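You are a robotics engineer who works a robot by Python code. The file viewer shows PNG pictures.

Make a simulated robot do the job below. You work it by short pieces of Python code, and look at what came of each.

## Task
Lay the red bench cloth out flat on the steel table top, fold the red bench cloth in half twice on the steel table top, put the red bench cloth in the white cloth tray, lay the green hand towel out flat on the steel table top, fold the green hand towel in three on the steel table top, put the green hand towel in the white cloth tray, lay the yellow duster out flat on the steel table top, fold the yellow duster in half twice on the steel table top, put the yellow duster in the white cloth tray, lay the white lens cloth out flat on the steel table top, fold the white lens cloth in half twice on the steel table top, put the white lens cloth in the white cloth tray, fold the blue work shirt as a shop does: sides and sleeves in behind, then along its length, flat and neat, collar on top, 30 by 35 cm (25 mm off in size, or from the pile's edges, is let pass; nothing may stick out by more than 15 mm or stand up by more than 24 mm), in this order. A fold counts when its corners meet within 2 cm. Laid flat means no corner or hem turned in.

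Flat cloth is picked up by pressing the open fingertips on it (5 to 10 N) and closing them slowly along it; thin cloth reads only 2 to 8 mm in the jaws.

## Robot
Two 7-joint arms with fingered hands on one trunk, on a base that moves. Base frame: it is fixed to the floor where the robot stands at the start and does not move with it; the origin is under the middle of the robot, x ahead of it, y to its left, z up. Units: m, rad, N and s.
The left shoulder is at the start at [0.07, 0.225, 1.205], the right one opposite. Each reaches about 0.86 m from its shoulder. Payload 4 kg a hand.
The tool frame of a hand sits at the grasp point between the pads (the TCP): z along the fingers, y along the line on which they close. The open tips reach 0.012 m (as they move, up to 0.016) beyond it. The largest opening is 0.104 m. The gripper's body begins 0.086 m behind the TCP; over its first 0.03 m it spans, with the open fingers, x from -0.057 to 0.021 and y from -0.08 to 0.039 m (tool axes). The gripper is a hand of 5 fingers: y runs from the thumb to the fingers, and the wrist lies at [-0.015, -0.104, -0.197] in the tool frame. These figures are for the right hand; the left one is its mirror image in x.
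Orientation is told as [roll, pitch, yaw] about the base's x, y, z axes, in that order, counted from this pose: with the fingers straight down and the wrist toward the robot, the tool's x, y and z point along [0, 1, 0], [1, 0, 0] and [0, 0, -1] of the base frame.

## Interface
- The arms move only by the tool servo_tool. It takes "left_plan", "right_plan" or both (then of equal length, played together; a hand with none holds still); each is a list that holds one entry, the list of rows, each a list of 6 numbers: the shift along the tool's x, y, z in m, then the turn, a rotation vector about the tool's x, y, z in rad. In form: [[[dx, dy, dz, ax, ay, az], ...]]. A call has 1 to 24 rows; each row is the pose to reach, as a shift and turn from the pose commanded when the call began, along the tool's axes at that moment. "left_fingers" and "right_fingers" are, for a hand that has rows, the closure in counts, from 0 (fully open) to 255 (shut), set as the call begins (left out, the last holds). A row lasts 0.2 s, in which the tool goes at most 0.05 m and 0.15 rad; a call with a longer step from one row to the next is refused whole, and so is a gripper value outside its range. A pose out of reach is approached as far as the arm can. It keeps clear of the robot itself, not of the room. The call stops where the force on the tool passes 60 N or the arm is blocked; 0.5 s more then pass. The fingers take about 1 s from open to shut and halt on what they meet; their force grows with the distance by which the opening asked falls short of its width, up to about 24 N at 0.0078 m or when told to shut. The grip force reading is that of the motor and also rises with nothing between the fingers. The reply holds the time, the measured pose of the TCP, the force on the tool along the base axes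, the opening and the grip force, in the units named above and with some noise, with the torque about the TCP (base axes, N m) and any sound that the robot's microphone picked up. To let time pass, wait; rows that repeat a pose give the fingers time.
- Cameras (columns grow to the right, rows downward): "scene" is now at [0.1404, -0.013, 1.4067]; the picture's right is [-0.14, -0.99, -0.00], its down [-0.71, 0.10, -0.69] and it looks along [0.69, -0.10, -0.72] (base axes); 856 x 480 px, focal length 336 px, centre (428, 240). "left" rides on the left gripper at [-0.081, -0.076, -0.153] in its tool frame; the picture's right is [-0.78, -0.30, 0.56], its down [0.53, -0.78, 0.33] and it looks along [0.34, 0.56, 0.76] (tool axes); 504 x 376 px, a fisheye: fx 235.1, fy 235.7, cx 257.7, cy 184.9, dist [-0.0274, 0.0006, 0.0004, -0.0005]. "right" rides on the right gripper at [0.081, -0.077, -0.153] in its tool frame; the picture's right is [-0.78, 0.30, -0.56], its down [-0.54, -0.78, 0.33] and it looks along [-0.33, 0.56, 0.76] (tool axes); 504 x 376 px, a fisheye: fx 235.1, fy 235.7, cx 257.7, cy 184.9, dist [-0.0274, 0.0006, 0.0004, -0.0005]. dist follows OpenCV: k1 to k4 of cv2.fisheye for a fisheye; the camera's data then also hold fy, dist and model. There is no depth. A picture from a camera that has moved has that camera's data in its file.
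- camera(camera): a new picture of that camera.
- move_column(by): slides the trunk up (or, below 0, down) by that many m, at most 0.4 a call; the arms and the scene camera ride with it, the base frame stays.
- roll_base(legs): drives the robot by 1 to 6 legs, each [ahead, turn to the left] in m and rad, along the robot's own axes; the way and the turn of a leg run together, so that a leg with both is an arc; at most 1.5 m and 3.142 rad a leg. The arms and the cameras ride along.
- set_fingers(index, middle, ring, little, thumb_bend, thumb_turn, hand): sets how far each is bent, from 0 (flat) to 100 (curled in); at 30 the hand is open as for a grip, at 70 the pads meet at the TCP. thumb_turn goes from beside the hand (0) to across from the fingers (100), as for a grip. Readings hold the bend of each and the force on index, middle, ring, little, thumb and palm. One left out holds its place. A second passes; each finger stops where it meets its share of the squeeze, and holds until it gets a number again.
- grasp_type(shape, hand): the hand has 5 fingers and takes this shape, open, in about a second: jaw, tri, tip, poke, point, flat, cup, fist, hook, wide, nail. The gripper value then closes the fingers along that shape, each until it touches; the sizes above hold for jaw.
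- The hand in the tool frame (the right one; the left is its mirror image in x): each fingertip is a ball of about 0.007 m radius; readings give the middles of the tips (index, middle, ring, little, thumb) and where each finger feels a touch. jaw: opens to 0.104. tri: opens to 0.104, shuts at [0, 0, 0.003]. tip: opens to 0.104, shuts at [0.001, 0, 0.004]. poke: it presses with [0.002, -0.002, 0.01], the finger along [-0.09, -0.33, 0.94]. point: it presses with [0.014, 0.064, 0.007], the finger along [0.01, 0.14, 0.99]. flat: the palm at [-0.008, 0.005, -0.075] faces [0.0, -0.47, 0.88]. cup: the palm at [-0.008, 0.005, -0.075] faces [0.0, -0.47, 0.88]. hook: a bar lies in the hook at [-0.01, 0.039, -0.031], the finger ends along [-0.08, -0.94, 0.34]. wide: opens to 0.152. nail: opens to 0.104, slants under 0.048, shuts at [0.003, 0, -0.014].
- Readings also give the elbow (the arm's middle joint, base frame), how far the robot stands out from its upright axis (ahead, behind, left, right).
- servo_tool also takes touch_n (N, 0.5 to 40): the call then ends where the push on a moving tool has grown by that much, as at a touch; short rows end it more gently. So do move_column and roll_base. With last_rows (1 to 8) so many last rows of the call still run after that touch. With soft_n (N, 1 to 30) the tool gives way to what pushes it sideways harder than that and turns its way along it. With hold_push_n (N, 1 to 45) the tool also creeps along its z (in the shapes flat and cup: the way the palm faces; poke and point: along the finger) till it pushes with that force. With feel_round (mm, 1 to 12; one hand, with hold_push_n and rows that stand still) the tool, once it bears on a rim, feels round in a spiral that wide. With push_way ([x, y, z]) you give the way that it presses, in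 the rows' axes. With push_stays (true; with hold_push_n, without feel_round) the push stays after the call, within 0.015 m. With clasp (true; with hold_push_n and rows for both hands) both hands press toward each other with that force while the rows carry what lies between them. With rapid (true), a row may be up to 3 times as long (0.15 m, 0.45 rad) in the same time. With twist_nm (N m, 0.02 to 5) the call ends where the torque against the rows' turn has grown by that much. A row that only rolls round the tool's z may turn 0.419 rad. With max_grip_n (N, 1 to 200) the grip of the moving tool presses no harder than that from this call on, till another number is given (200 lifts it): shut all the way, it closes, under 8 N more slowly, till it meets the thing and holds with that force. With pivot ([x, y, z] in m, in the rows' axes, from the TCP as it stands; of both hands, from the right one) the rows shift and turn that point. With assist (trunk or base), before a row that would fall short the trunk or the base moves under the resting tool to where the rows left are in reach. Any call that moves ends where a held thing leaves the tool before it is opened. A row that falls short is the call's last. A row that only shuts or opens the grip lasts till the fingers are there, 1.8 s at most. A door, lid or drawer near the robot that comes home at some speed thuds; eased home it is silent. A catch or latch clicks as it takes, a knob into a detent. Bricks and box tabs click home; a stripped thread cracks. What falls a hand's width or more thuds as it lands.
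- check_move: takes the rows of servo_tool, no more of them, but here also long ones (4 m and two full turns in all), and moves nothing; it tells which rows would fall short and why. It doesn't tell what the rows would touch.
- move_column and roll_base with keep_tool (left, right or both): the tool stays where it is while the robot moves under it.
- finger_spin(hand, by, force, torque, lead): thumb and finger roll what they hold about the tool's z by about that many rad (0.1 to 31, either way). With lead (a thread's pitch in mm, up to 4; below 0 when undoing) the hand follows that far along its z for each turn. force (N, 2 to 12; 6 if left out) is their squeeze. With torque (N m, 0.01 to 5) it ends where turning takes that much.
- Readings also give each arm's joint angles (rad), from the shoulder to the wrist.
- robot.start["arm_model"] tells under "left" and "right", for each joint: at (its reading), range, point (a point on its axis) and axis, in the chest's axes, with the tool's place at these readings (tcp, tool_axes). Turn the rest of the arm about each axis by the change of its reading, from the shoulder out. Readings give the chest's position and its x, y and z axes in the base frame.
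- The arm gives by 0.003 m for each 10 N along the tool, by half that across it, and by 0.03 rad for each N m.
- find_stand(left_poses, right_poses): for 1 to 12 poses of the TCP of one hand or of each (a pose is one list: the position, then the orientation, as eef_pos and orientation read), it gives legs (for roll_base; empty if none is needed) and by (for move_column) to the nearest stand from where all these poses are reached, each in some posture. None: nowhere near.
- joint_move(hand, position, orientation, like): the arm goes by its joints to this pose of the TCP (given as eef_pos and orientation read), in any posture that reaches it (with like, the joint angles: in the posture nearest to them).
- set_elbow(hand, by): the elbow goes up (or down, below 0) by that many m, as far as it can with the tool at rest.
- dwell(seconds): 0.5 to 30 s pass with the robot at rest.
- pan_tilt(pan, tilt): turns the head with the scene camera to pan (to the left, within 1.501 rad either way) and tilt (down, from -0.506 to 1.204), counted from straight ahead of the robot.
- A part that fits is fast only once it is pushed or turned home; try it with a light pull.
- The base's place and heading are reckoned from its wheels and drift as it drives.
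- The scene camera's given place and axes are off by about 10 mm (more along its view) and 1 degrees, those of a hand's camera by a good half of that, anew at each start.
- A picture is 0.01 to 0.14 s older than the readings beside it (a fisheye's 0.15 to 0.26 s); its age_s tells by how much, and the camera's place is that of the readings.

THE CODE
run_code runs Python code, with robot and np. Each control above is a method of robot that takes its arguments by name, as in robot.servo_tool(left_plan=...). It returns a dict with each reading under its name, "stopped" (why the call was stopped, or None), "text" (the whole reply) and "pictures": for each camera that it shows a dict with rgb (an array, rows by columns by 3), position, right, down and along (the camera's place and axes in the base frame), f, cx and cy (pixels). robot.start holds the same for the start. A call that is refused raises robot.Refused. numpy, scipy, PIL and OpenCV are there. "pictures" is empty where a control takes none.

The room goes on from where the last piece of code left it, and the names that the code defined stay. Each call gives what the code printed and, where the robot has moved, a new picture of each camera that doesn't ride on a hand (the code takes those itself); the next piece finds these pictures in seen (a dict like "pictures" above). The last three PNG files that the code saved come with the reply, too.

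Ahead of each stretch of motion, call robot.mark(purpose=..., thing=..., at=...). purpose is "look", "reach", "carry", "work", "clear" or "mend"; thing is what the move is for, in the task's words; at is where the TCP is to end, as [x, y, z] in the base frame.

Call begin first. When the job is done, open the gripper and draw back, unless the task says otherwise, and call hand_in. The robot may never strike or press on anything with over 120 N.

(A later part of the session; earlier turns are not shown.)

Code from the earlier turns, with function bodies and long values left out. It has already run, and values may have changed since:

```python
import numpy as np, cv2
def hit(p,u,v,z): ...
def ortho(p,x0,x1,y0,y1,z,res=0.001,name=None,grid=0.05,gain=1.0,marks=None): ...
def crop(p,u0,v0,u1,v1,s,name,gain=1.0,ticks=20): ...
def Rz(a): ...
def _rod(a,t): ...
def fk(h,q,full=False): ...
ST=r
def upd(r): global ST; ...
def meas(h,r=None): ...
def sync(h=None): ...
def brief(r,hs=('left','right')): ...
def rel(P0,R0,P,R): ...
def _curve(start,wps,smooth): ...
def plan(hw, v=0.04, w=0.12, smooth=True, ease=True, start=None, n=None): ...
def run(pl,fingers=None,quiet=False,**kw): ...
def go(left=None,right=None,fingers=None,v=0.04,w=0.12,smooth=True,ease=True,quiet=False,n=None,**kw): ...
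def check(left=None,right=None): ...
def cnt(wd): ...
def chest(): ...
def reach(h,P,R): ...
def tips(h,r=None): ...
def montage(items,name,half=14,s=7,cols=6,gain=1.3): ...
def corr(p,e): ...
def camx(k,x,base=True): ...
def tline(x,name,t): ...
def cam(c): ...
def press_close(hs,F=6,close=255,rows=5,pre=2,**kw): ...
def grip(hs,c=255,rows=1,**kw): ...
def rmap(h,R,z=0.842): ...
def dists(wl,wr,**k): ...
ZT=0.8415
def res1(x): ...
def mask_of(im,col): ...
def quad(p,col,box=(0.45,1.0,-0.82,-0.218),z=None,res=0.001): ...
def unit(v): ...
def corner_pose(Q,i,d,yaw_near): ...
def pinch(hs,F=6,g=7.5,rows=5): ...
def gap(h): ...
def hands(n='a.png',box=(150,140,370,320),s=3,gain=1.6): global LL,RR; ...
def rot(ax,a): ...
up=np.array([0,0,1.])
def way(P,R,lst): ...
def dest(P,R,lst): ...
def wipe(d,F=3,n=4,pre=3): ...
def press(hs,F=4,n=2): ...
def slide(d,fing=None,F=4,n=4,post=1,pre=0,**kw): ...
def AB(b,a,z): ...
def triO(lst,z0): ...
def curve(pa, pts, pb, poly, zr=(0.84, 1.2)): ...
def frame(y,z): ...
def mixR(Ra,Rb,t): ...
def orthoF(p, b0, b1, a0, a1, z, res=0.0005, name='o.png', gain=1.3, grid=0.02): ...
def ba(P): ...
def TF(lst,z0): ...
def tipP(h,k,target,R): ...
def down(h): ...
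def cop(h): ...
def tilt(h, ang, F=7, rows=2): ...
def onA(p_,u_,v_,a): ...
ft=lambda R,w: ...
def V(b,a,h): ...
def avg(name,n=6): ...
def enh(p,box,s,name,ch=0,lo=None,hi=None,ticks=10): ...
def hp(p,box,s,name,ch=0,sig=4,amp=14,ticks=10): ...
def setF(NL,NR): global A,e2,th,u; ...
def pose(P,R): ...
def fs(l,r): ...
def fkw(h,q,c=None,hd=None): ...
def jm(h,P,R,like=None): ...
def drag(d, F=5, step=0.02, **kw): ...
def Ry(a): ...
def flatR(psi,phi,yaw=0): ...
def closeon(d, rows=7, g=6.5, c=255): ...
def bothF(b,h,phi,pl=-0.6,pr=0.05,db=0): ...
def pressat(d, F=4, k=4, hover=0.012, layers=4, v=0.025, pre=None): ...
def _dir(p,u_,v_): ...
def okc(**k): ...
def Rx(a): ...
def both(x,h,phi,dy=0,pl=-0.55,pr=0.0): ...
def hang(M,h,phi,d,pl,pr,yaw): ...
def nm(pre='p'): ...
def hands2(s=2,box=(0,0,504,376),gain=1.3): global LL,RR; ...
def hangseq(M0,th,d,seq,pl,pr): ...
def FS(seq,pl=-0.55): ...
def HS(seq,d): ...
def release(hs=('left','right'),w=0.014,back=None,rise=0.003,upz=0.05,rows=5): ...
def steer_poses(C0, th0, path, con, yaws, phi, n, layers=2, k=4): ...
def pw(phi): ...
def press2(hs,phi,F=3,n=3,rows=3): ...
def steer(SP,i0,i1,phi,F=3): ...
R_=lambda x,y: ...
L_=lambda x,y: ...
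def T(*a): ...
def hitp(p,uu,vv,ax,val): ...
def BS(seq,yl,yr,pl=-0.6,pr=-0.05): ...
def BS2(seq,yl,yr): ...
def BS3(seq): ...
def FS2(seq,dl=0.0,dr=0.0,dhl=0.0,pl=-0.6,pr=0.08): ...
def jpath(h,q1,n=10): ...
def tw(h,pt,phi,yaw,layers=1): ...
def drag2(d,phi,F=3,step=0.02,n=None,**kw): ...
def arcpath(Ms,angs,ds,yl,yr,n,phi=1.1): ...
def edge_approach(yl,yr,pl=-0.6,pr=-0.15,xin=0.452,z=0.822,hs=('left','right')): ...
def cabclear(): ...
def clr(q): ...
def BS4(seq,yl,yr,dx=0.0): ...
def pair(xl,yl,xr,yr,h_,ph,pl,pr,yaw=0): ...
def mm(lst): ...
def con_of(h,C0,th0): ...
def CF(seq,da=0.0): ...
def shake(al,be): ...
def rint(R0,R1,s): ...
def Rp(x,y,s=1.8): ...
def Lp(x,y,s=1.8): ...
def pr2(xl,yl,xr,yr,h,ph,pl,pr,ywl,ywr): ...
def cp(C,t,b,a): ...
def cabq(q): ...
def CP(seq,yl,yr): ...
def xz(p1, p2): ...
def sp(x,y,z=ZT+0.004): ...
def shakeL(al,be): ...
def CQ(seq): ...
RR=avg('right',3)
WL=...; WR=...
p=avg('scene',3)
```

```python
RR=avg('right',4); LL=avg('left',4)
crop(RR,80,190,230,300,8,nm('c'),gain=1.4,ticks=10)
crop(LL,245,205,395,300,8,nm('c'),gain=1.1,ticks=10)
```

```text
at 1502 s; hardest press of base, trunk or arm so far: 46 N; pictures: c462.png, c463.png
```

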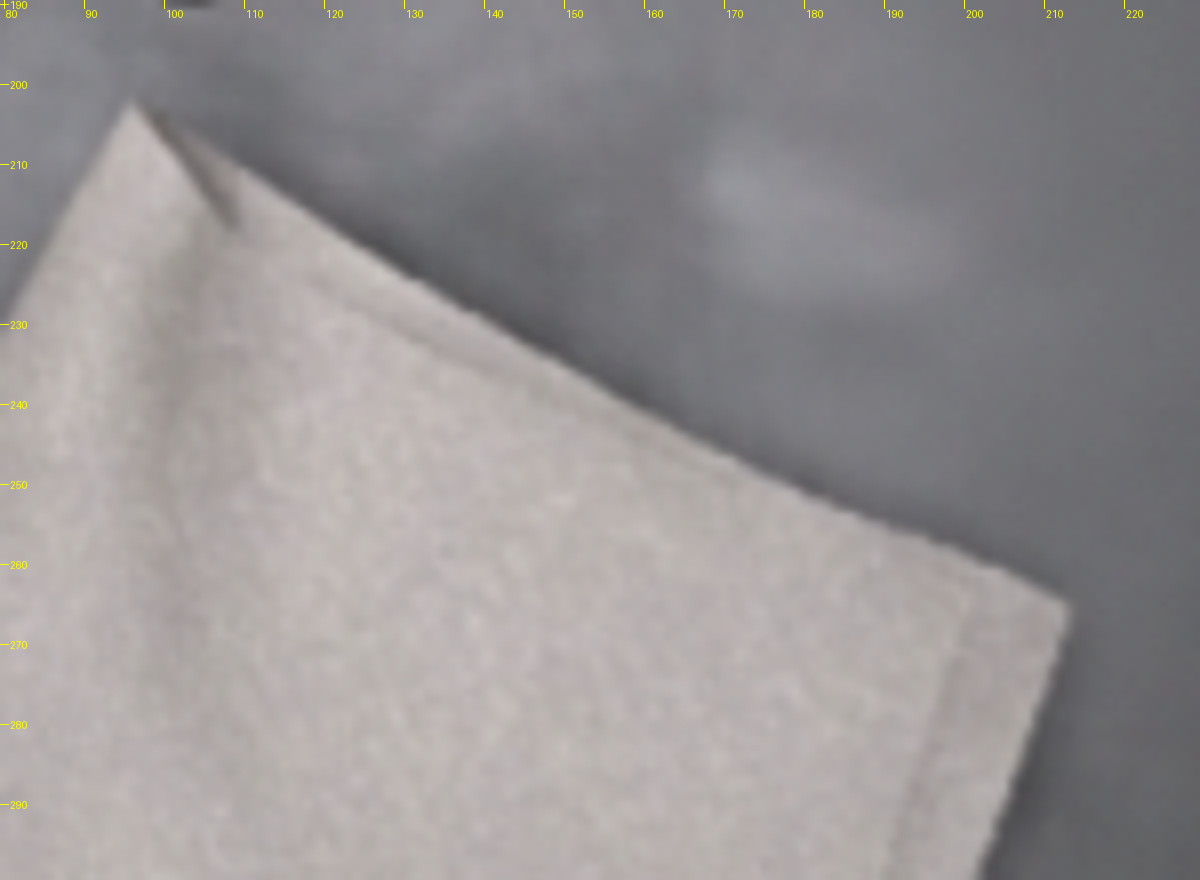

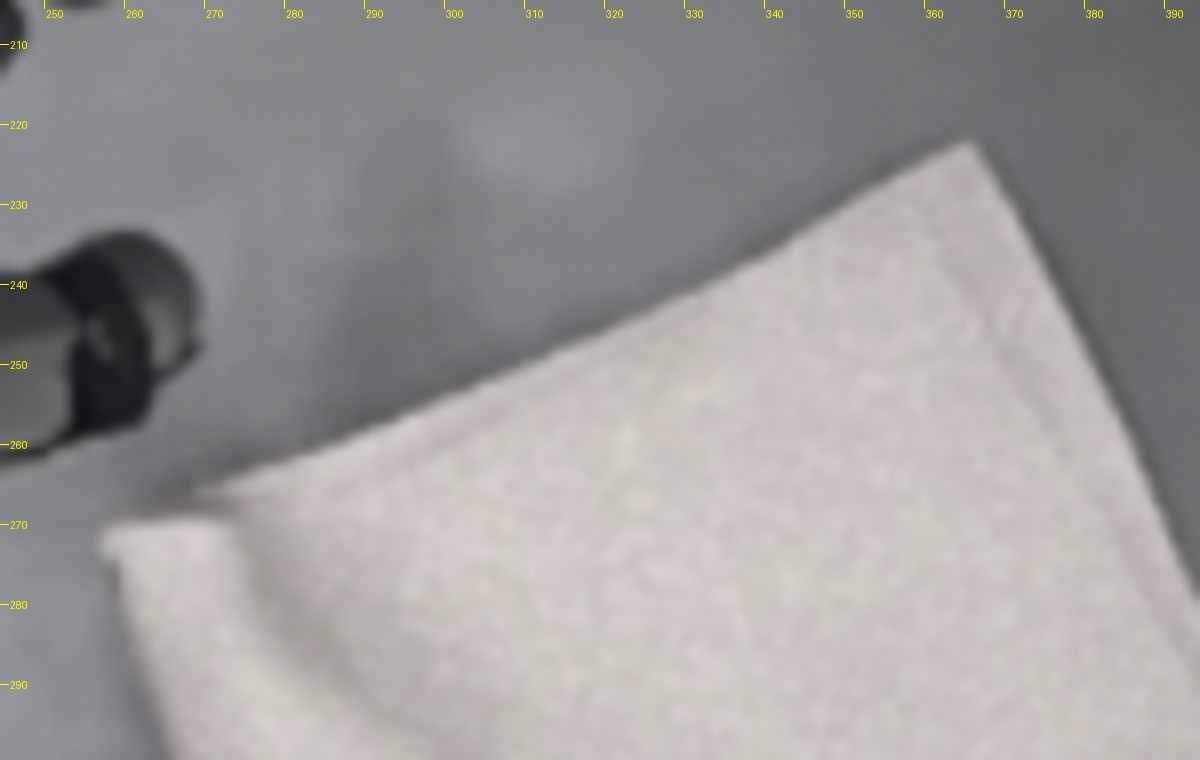

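```python
upd(robot.dwell(seconds=1.0))
robot.mark(purpose='work',thing='white lens cloth',at=[0.485,-0.383,ZT+0.014])
Rt=flatR(0,1.55,-0.05)
P0=np.array([0.660,-0.383,ZT+0.017])
WL=[(np.array([0.69,-0.36,ZT+0.075]),flatR(-0.15,1.55,-0.03)),(P0+up*0.03,Rt),(P0+up*0.002,Rt)]
WR=[(np.array([0.66,-0.53,0.95]),flatR(0,1.3,0.1)),(np.array([0.56,-0.545,0.955]),flatR(-0.05,1.1,0.1)),(np.array([0.49,-0.54,0.95]),flatR(-0.1,0.95,0.1))]
n=14; rowsP=[]
for i in range(1,n+1):
    s=i/n; s=0.5*s+0.5*(3*s*s-2*s**3); st=min(1,s*1.15)
    rowsP.append((np.array([0.66+(0.486-0.66)*s**1.4,-0.383,P0[2]]),Rz(-np.pi/2*st)@Rt))
print(okc(left=WL+rowsP[1::2],right=WR+[WR[-1]]*7))
go(left=WL,right=WR,fingers={'left':cnt(0.056)},quiet=True); print(cabclear())
press2(('left',),1.55,F=5)
print(tips('left'))
hands2(s=1.8,gain=1.2)
```

```text
True
0.17
press [([0.6605, -0.3819, 0.8548], [-0.6, -0.8, 0.2], [0.2, 0.0, 0.1, 0.0, 0.1, 0.0])]
press [([0.661, -0.3826, 0.8544], [0.6, -0.5, 6.0], [0.0, 0.0, 0.0, 0.1, 0.1, 0.0])]
[[ 0.6957 -0.393   0.8513]
 [ 0.6962 -0.3755  0.8523]
 [ 0.6545 -0.3565  0.9085]
 [ 0.6543 -0.3461  0.9162]
 [ 0.6252 -0.3806  0.8513]]
at 1508 s; hardest press of base, trunk or arm so far: 46 N; pictures: scene, h464.png
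```

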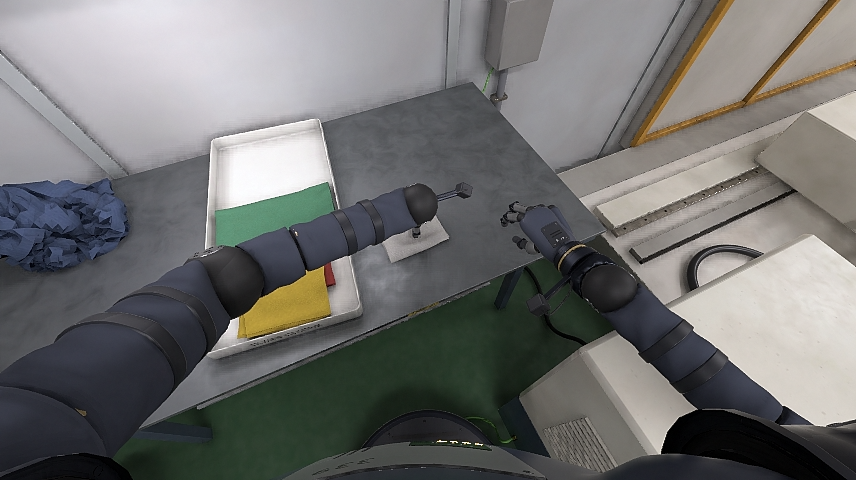

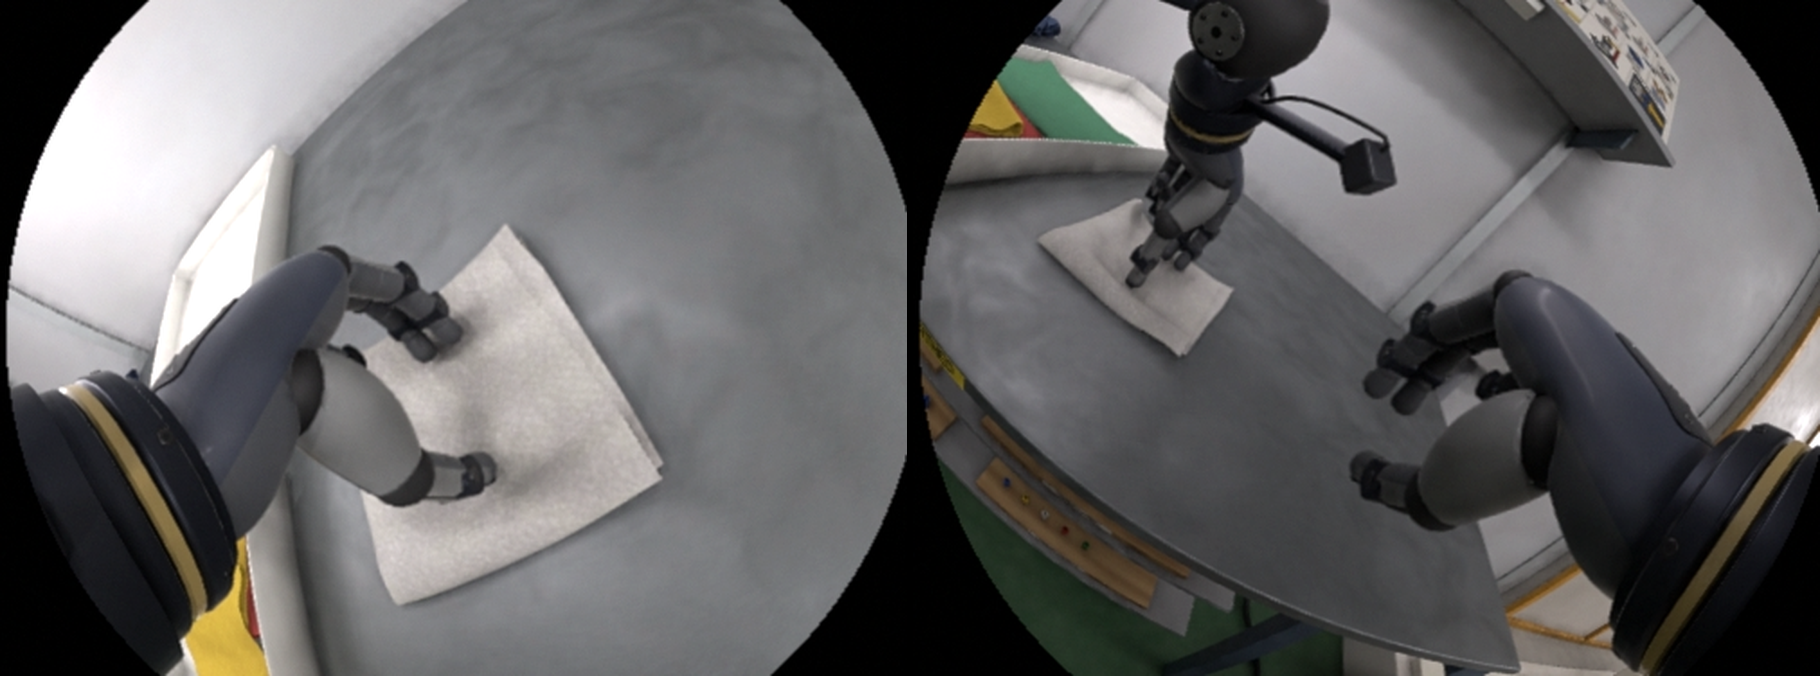

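```python
P,R=meas('left')
rows=[rel(P,R,np.array([q[0][0]+0.001,q[0][1],P[2]]),q[1]) for q in rowsP]
print(max(np.linalg.norm(np.array(rows[i+1][3:])-np.array(rows[i][3:])) for i in range(len(rows)-1)))
n=18; rowsP=[]
for i in range(1,n+1):
    s=i/n; s=0.5*s+0.5*(3*s*s-2*s**3); st=min(1,s*1.1)
    rowsP.append((np.array([P[0]+(0.490-P[0])*s**1.5,-0.383,P[2]]),Rz(-np.pi/2*st)@R))
rows=[rel(P,R,*q) for q in rowsP]
r=upd(robot.servo_tool(left_plan=[rows],hold_push_n=5,push_way=pw(1.55))); brief(r,['left']); sync()
hands2(s=1.8,gain=1.2)
p=avg('scene',2); ortho(p,0.38,0.66,-0.52,-0.24,ZT+0.005,res=0.0004,name=nm('o'),grid=0.05,gain=1.0)
```

```text
0.16062898656079408
left p [0.4898, -0.3828, 0.8541] o [-0.008, -0.019, -1.618] F [0.3, -0.4, 5.3] w 0.0558 gf 0.0 ff [0.0, 0.1, 0.1, 0.0, 0.0, 0.1] el [0.5339, 0.01, 1.167]
t 1511.6 stopped None
at 1512 s; hardest press of base, trunk or arm so far: 46 N; pictures: scene, h465.png, o466.png
```

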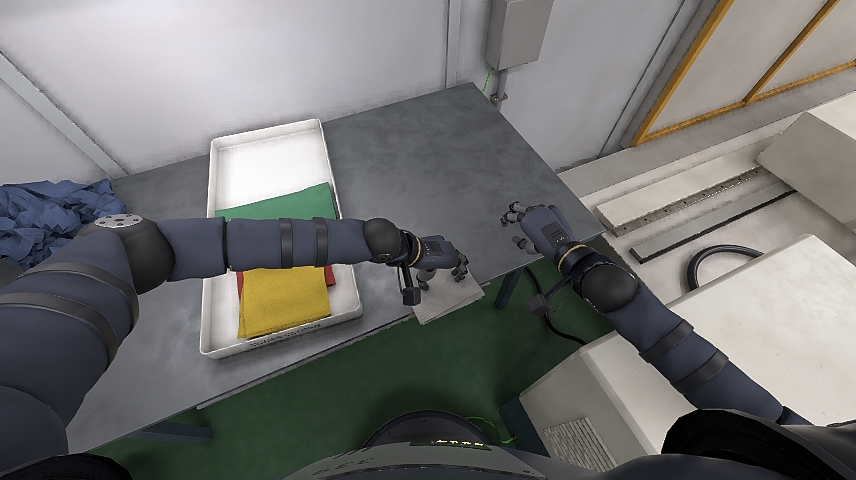

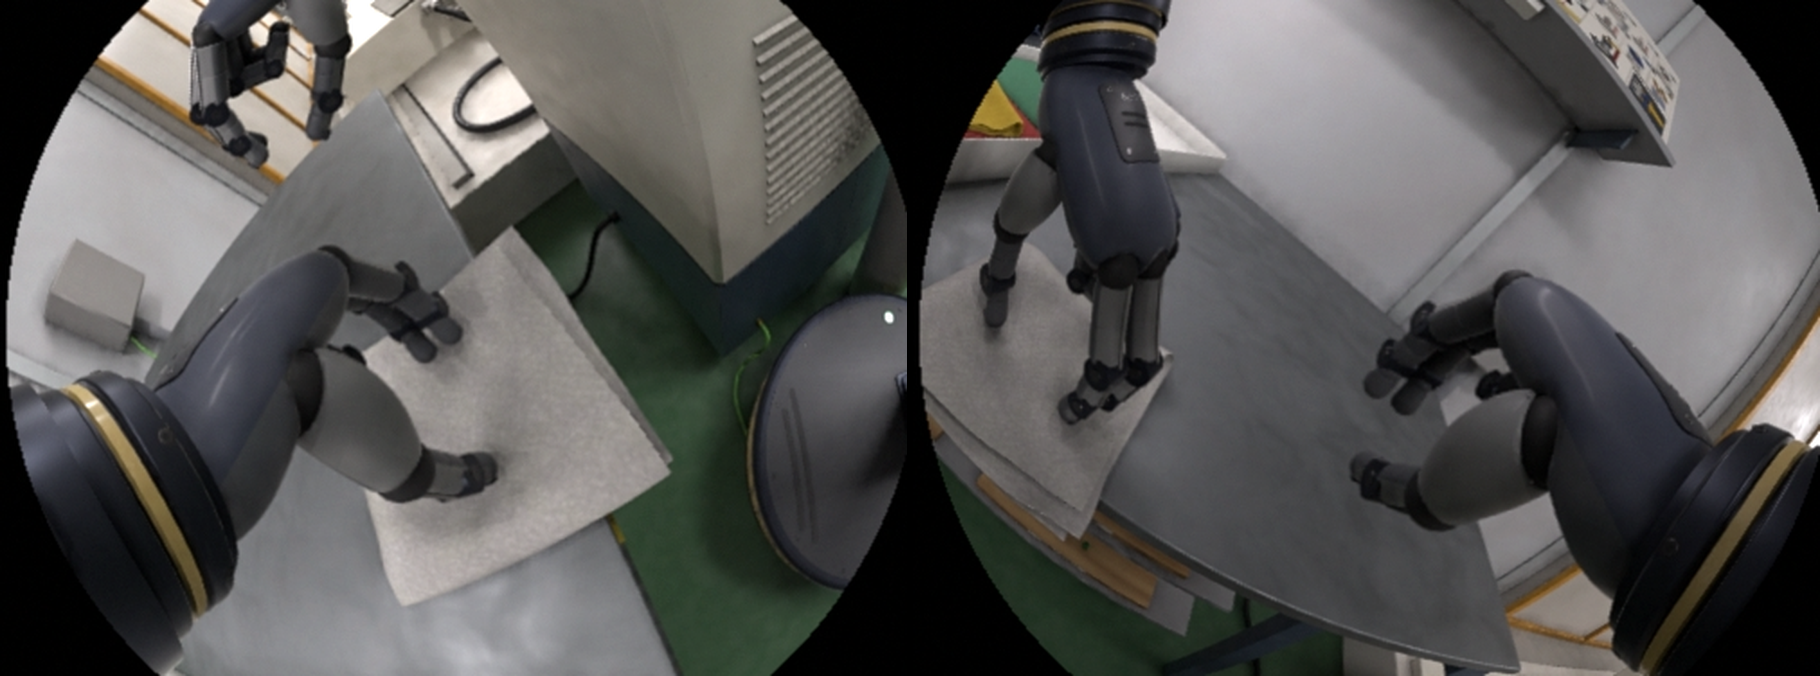

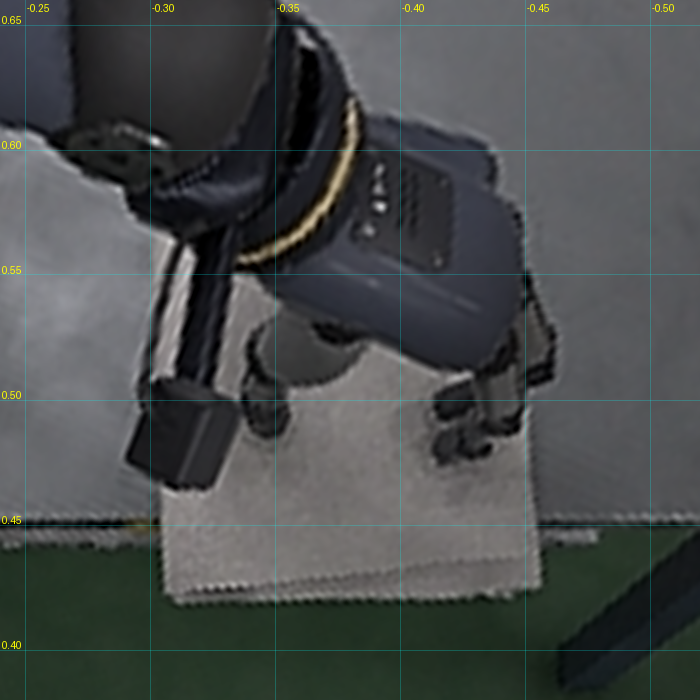

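```python
P,R=meas('left')
r=upd(robot.servo_tool(left_plan=[[rel(P,R,P+np.array([-0.003,0,0]),R),rel(P,R,P+np.array([-0.006,0,0]),R)]],hold_push_n=5,push_way=pw(1.55))); sync()
yl,yr=-0.332,-0.435
Rl=flatR(-0.78,0.2); Rr=flatR(-0.05,0.2)
PL,RL=meas('left');PR,RR_=meas('right')
WL=[(PL+up*0.045,RL),(np.array([0.45,-0.335,0.93]),flatR(-0.35,1.0,-0.8)),(np.array([0.395,-0.305,0.895]),flatR(-0.68,0.5,-0.15)),(np.array([0.388,-0.297,0.842]),Rl)]
WR=[(PR,RR_),(np.array([0.44,-0.49,0.925]),flatR(-0.1,0.8,0.05)),(np.array([0.383,-0.44,0.888]),flatR(-0.08,0.5,0.0)),(np.array([0.378,yr+0.002,0.836]),Rr)]
print(okc(left=WL+[(np.array([0.44,yl,0.845]),Rl)],right=WR+[(np.array([0.45,yr,0.835]),Rr)]))
robot.mark(purpose='reach',thing='white lens cloth',at=[0.438,yl,0.852])
go(left=WL[:1],quiet=True)
go(left=WL[1:3],right=WR[1:3],fingers={'left':cnt(0.06),'right':cnt(0.06)})
print(cabclear())
```

```text
True
left p [0.3946, -0.3025, 0.8921] o [-0.686, -1.073, -0.142] F [-0.3, 0.3, 0.0] w 0.0592 gf 0.0 ff [0.1, 0.0, 0.0, 0.0, 0.1, 0.1] el [0.1349, 0.1023, 1.0294]
right p [0.3846, -0.4385, 0.8892] o [-0.088, -1.065, 0.005] F [-0.3, -0.3, 0.5] w 0.0595 gf 0.0 ff [0.0, 0.0, 0.1, 0.0, 0.0, 0.1] el [-0.1024, -0.3837, 1.0516]
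t 1519.3 stopped None 
0.097
at 1519 s; hardest press of base, trunk or arm so far: 46 N; pictures: scene
```

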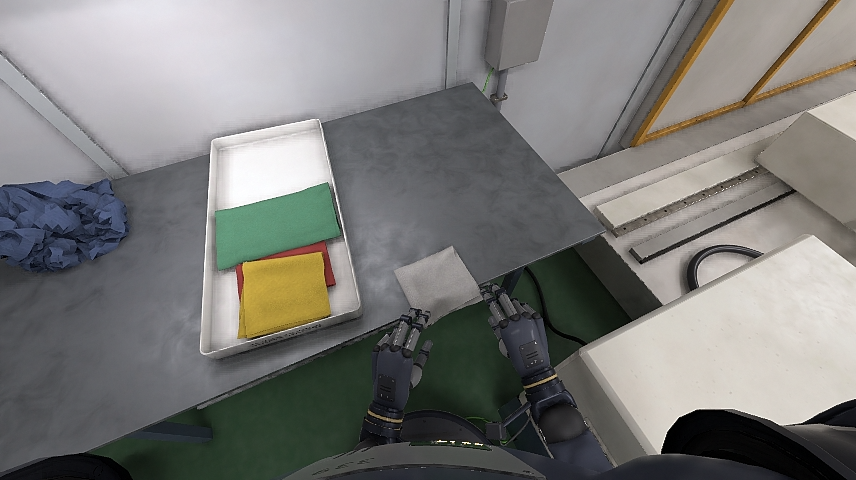

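```python
go(left=WL[3:],right=WR[3:],v=0.025); print(cabclear())
hands2(s=3,box=(70,110,400,300),gain=1.5)
p=avg('scene',3); ortho(p,0.38,0.62,-0.52,-0.24,ZT+0.003,res=0.0003,name=nm('o'),grid=0.05,gain=1.0)
```

```text
left p [0.3862, -0.2968, 0.8403] o [-0.828, -1.372, 0.039] F [-0.9, -1.1, -0.8] w 0.0592 gf 0.1 ff [0.0, 0.0, 0.0, 0.1, 0.1, 0.0] el [0.1798, 0.0397, 1.0029]
right p [0.3788, -0.4313, 0.8386] o [-0.05, -1.371, -0.004] F [0.5, -0.6, 0.0] w 0.0595 gf 0.0 ff [0.1, 0.0, 0.1, 0.1, 0.0, 0.0] el [-0.0298, -0.414, 1.0148]
t 1520.8 stopped None 
0.097
at 1521 s; hardest press of base, trunk or arm so far: 46 N; pictures: scene, h467.png, o468.png
```

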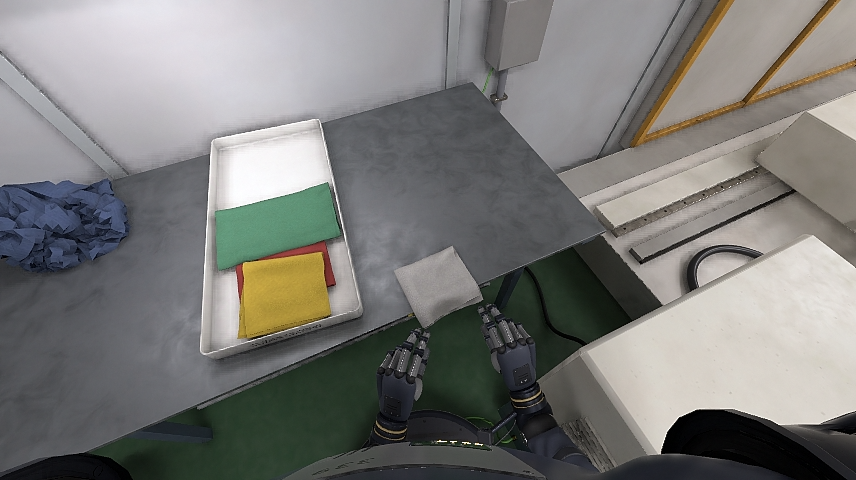

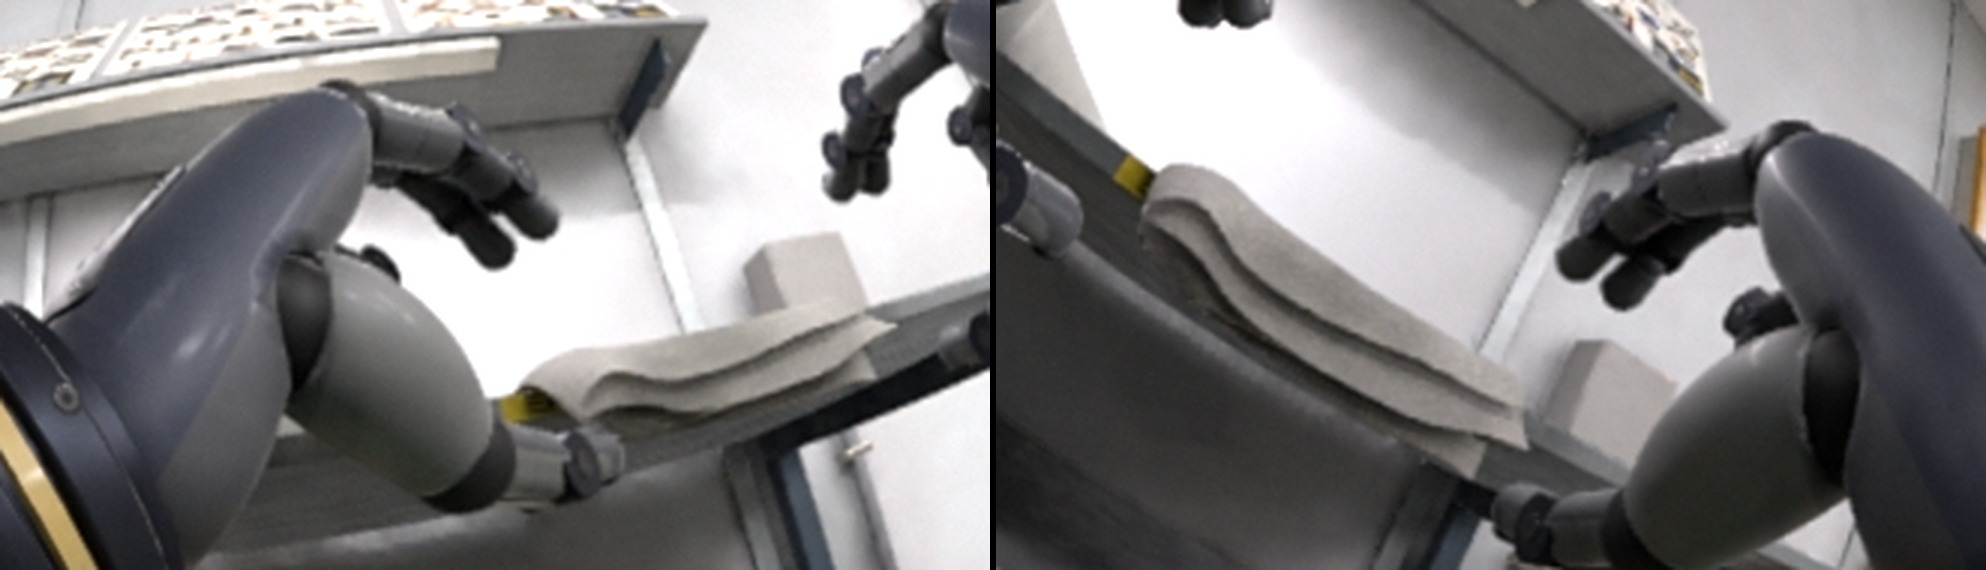

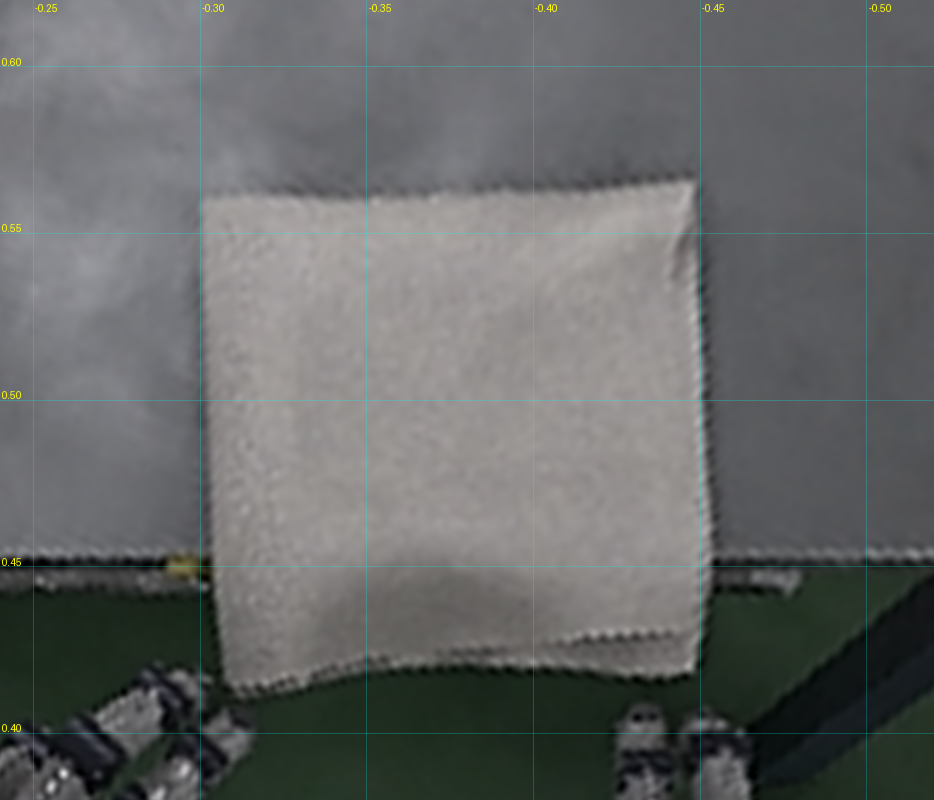

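```python
print(T((LL,362.7,236),(RR,228.7,269.3)), T((LL,368,219),(RR,247,259)), T((LL,290,256),(RR,140,212)))
yl,yr=-0.330,-0.432
go(left=[(np.array([0.41,-0.31,0.829]),Rl),(np.array([0.456,yl,0.828]),Rl)],right=[(np.array([0.405,yr,0.826]),Rr),(np.array([0.461,yr,0.825]),Rr)],v=0.025,quiet=True)
print(tips('left')[4],tips('right')[4])
hands2(s=3,box=(100,130,400,310),gain=1.5)
```

```text
[ 0.4398 -0.4467  0.8034] [0.0015, 0.0015]
[ 0.4248 -0.4525  0.8204] [0.0014, 0.0014]
[ 0.4384 -0.3413  0.8077] [0.0021, 0.0021]
[ 0.4398 -0.4467  0.8034] [ 0.4248 -0.4525  0.8204] [ 0.4384 -0.3413  0.8077]
SHORT left 0.0106 0.025
left p [0.4473, -0.3247, 0.825] o [-0.803, -1.371, 0.047] F [-14.8, 4.8, -0.8] w 0.0593 gf 0.0 ff [0.1, 0.0, 0.0, 15.3, 0.0, 0.0] el [0.2258, -0.0096, 0.9952]
right p [0.4618, -0.4298, 0.826] o [-0.052, -1.37, -0.003] F [0.9, 0.1, 0.4] w 0.0595 gf 0.1 ff [0.0, 0.1, 0.0, 0.0, 0.0, 0.0] el [0.0444, -0.4147, 0.9989]
t 1523.1 stopped None 
[ 0.4415 -0.3275  0.7869] [ 0.4575 -0.4311  0.7878]
at 1523 s; hardest press of base, trunk or arm so far: 46 N; pictures: scene, h469.png
```

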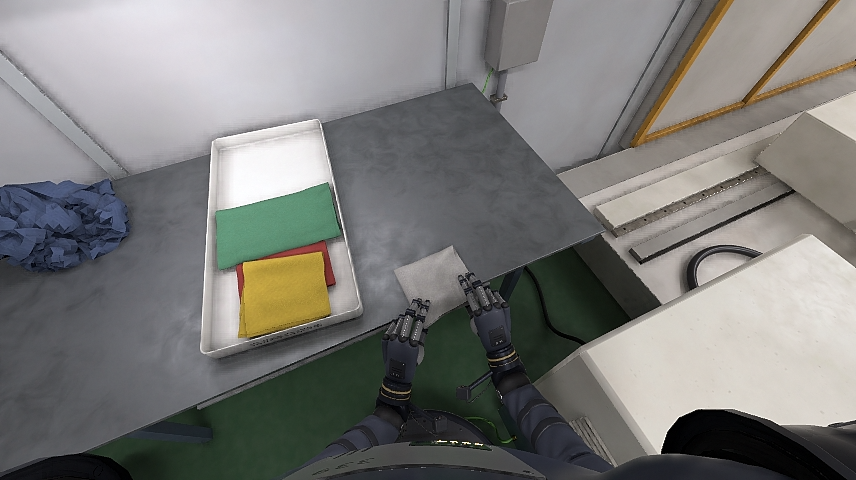

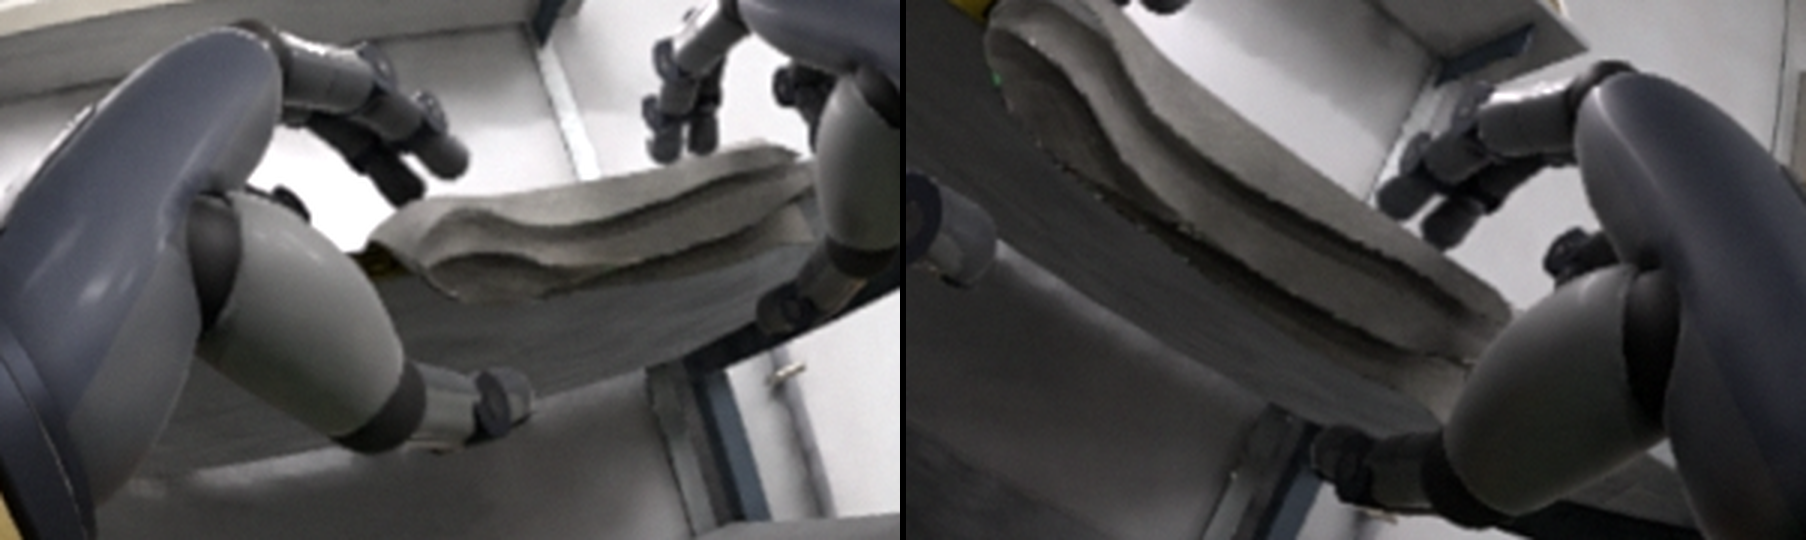

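```python
sync()
go(left=[(np.array([0.444,yl+0.003,0.834]),Rl),(np.array([0.441,yl+0.002,0.843]),Rl)],right=[(np.array([0.457,yr,0.834]),Rr),(np.array([0.442,yr,0.844]),Rr)],fingers={'left':cnt(0.036),'right':cnt(0.03)},n=7)
print(cabclear(),tips('left')[4],tips('right')[4])
hands2(s=3,box=(100,130,400,310),gain=1.5)
p=avg('scene',2); ortho(p,0.38,0.62,-0.52,-0.24,ZT+0.003,res=0.0004,name=nm('o'),grid=0.05,gain=1.0)
```

```text
left p [0.448, -0.331, 0.8429] o [-0.781, -1.37, -0.024] F [0.0, -0.4, 0.4] w 0.0362 gf 0.0 ff [0.0, 0.1, 0.0, 0.0, 0.1, 0.1] el [0.218, 0.0147, 0.994]
right p [0.4428, -0.4339, 0.8463] o [-0.046, -1.371, 0.001] F [0.6, -0.4, -0.5] w 0.0302 gf 0.1 ff [0.1, 0.0, 0.1, 0.0, 0.1, 0.1] el [0.0113, -0.4152, 1.0046]
t 1525.8 stopped None 
0.095 [ 0.4453 -0.3316  0.8164] [ 0.4405 -0.434   0.823 ]
at 1526 s; hardest press of base, trunk or arm so far: 46 N; pictures: scene, h470.png, o471.png
```

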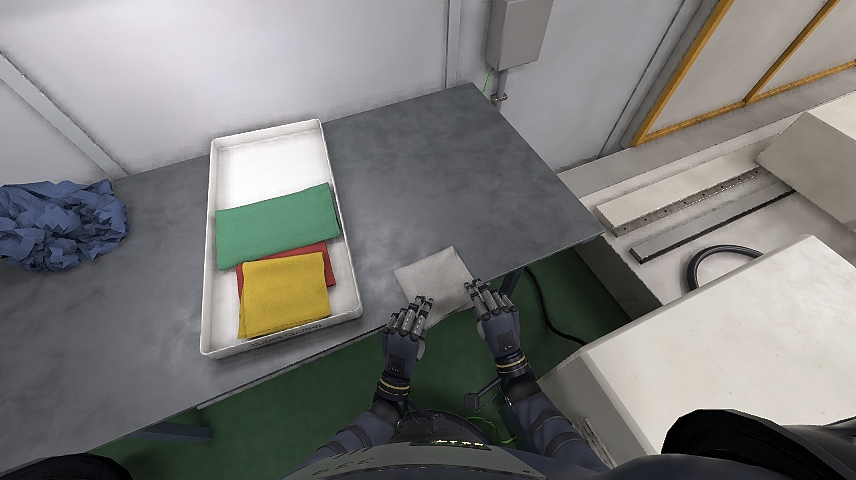

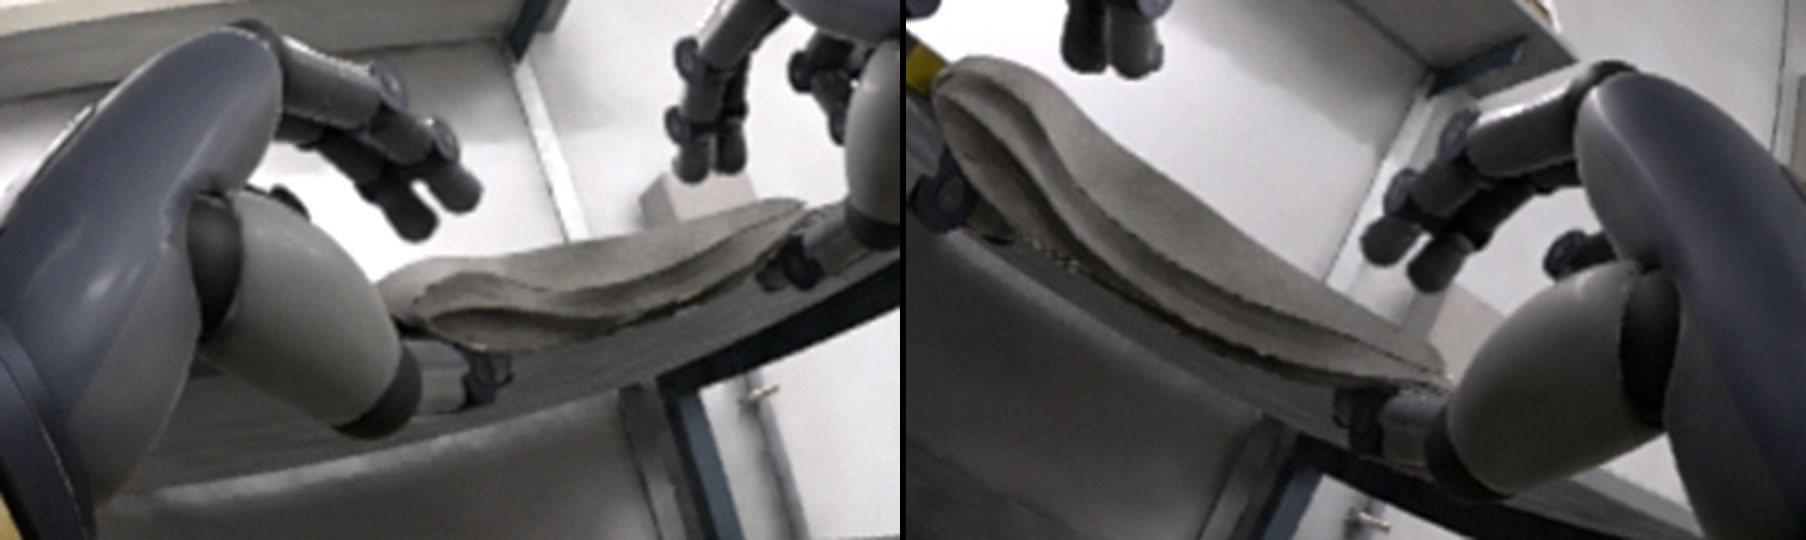

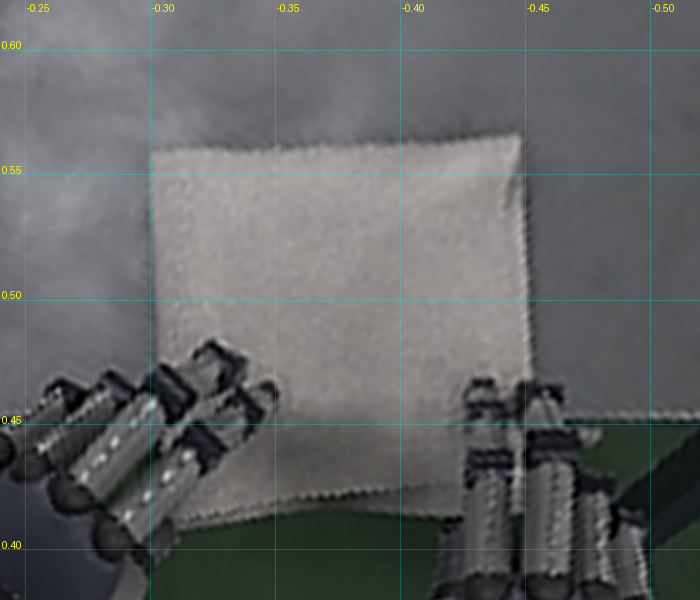

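```python
sync()
closeon({'left':[(0.439,-0.329,0.848),(0.438,-0.329,0.854)],'right':[(0.440,-0.431,0.849),(0.440,-0.431,0.853)]},rows=8,g=6.5)
hands2(s=3,box=(100,130,400,310),gain=1.5)
p=avg('scene',2); ortho(p,0.38,0.62,-0.52,-0.24,ZT+0.003,res=0.0004,name=nm('o'),grid=0.05,gain=1.0)
print(ST['stands out'],ST['trunk travel left (down, up)'],ST['robot x, y, heading'])
```

```text
left p [0.4389, -0.3294, 0.8556] o [-0.781, -1.37, -0.024] F [0.2, -0.4, 0.1] w 0.0004 gf 5.5 ff [0.1, 0.0, 0.0, 0.0, 0.0, 0.1] el [0.2067, 0.0291, 0.9967]
right p [0.4406, -0.43, 0.8517] o [-0.046, -1.37, 0.0] F [0.4, 0.2, 0.9] w 0.0003 gf 6.3 ff [0.0, 0.0, 0.1, 0.0, 0.0, 0.1] el [0.0039, -0.4133, 1.005]
t 1527.9 stopped None 
left gap [0.0196, 0.0173]
right gap [0.0167, 0.0166]
[0.431, 0.27, 0.308, 0.321] [-0.82, 0.12] [0.0942, -0.1712, -0.36]
at 1529 s; hardest press of base, trunk or arm so far: 46 N; pictures: scene, h472.png, o473.png
```

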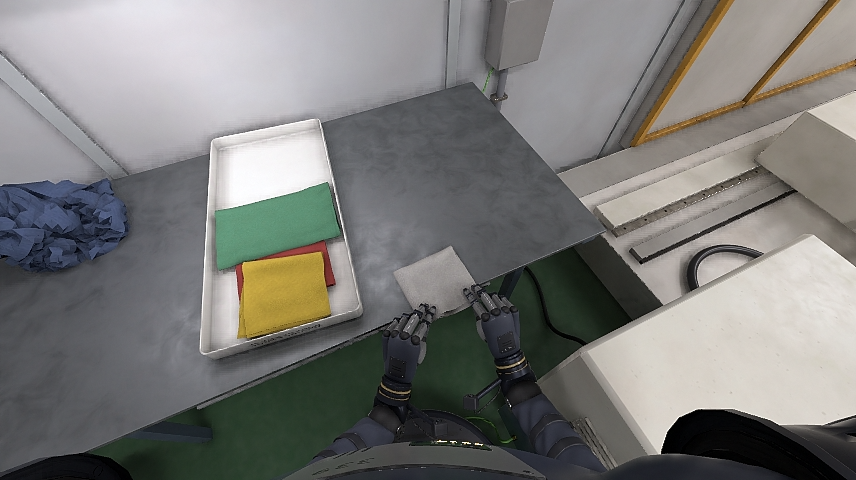

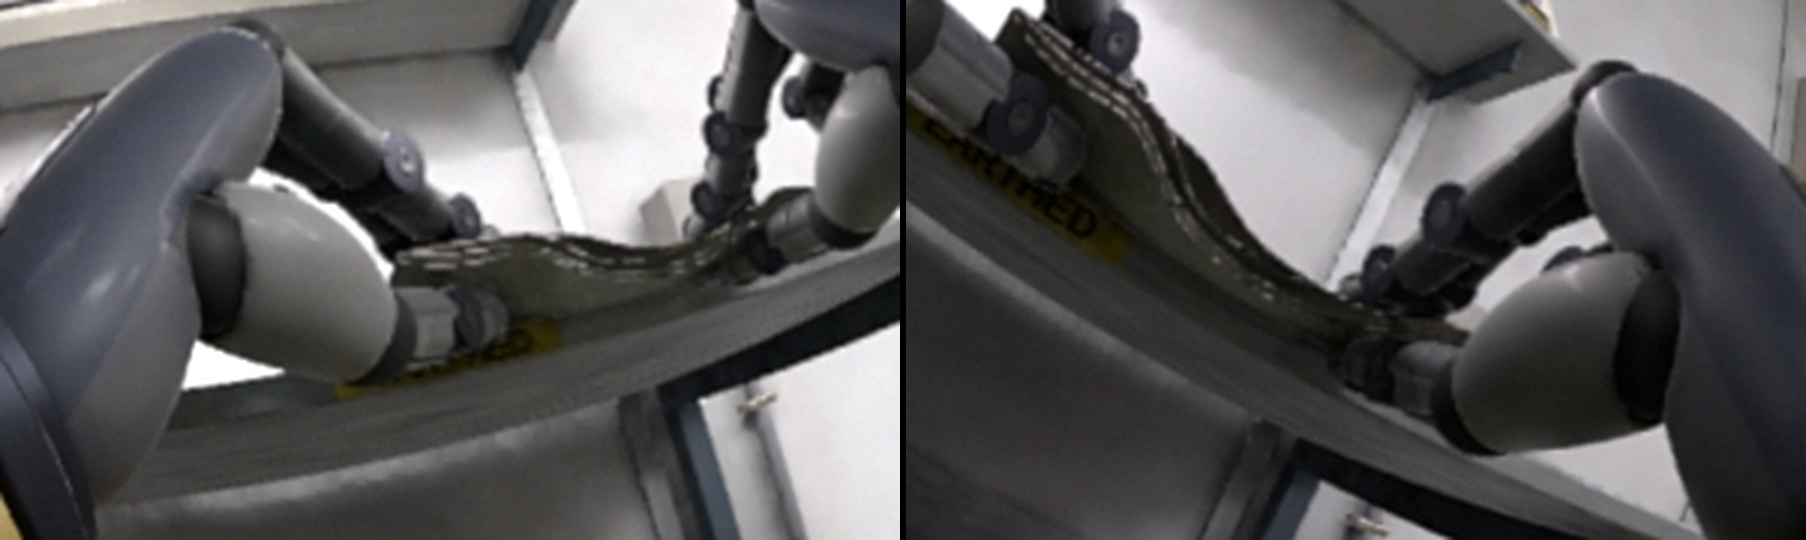

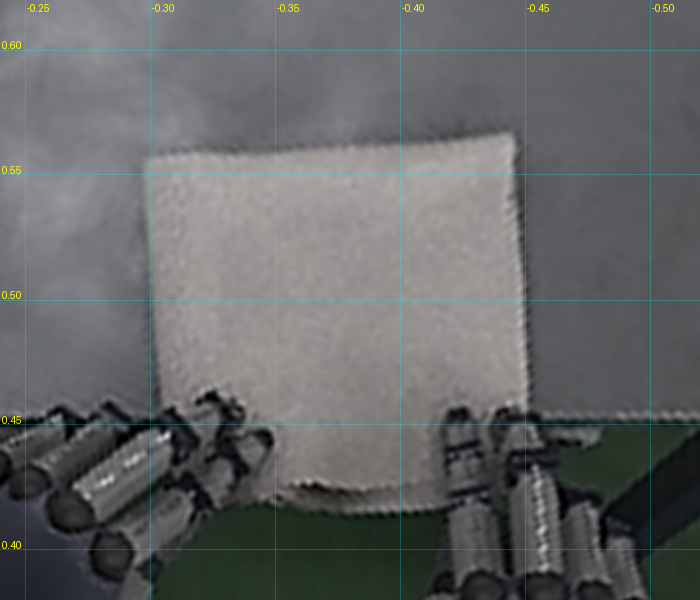

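```python
robot.mark(purpose='carry',thing='white lens cloth',at=[0.935,-0.085,ZT+0.04])
d=0.101
WL,WR=HS([((0.455,-0.38),0.06,0.4,-0.77,-0.04,0.0)],d)
go(left=WL,right=WR,v=0.025,quiet=True); print(cabclear())
WL,WR=HS([((0.495,-0.38),0.112,0.68,-0.75,-0.02,0.0),((0.55,-0.38),0.16,0.85,-0.72,0.0,-0.08),((0.63,-0.385),0.25,0.85,-0.7,0.0,-0.3)],d)
if okc(left=WL,right=WR):
    go(left=WL,right=WR,v=0.025); print(cabclear(),gap('left'),gap('right'))
    hands2(s=1.8,gain=1.3)
else: check(left=WL,right=WR)
```

```text
0.099
left p [0.6448, -0.3373, 1.0899] o [-0.701, -0.719, -0.304] F [-0.4, 0.0, -0.5] w 0.0004 gf 6.6 ff [0.1, 0.1, 0.0, 0.0, 0.0, 0.1] el [0.4855, 0.1538, 1.1497]
right p [0.6143, -0.4336, 1.0922] o [0.002, -0.722, -0.304] F [0.3, 0.8, 0.5] w 0.0003 gf 6.2 ff [0.1, 0.0, 0.1, 0.0, 0.0, 0.0] el [0.1548, -0.4279, 1.0035]
t 1535.1 stopped None 
0.163 [0.0173, 0.0163] [0.0165, 0.0179]
at 1536 s; hardest press of base, trunk or arm so far: 46 N; pictures: scene, h474.png
```

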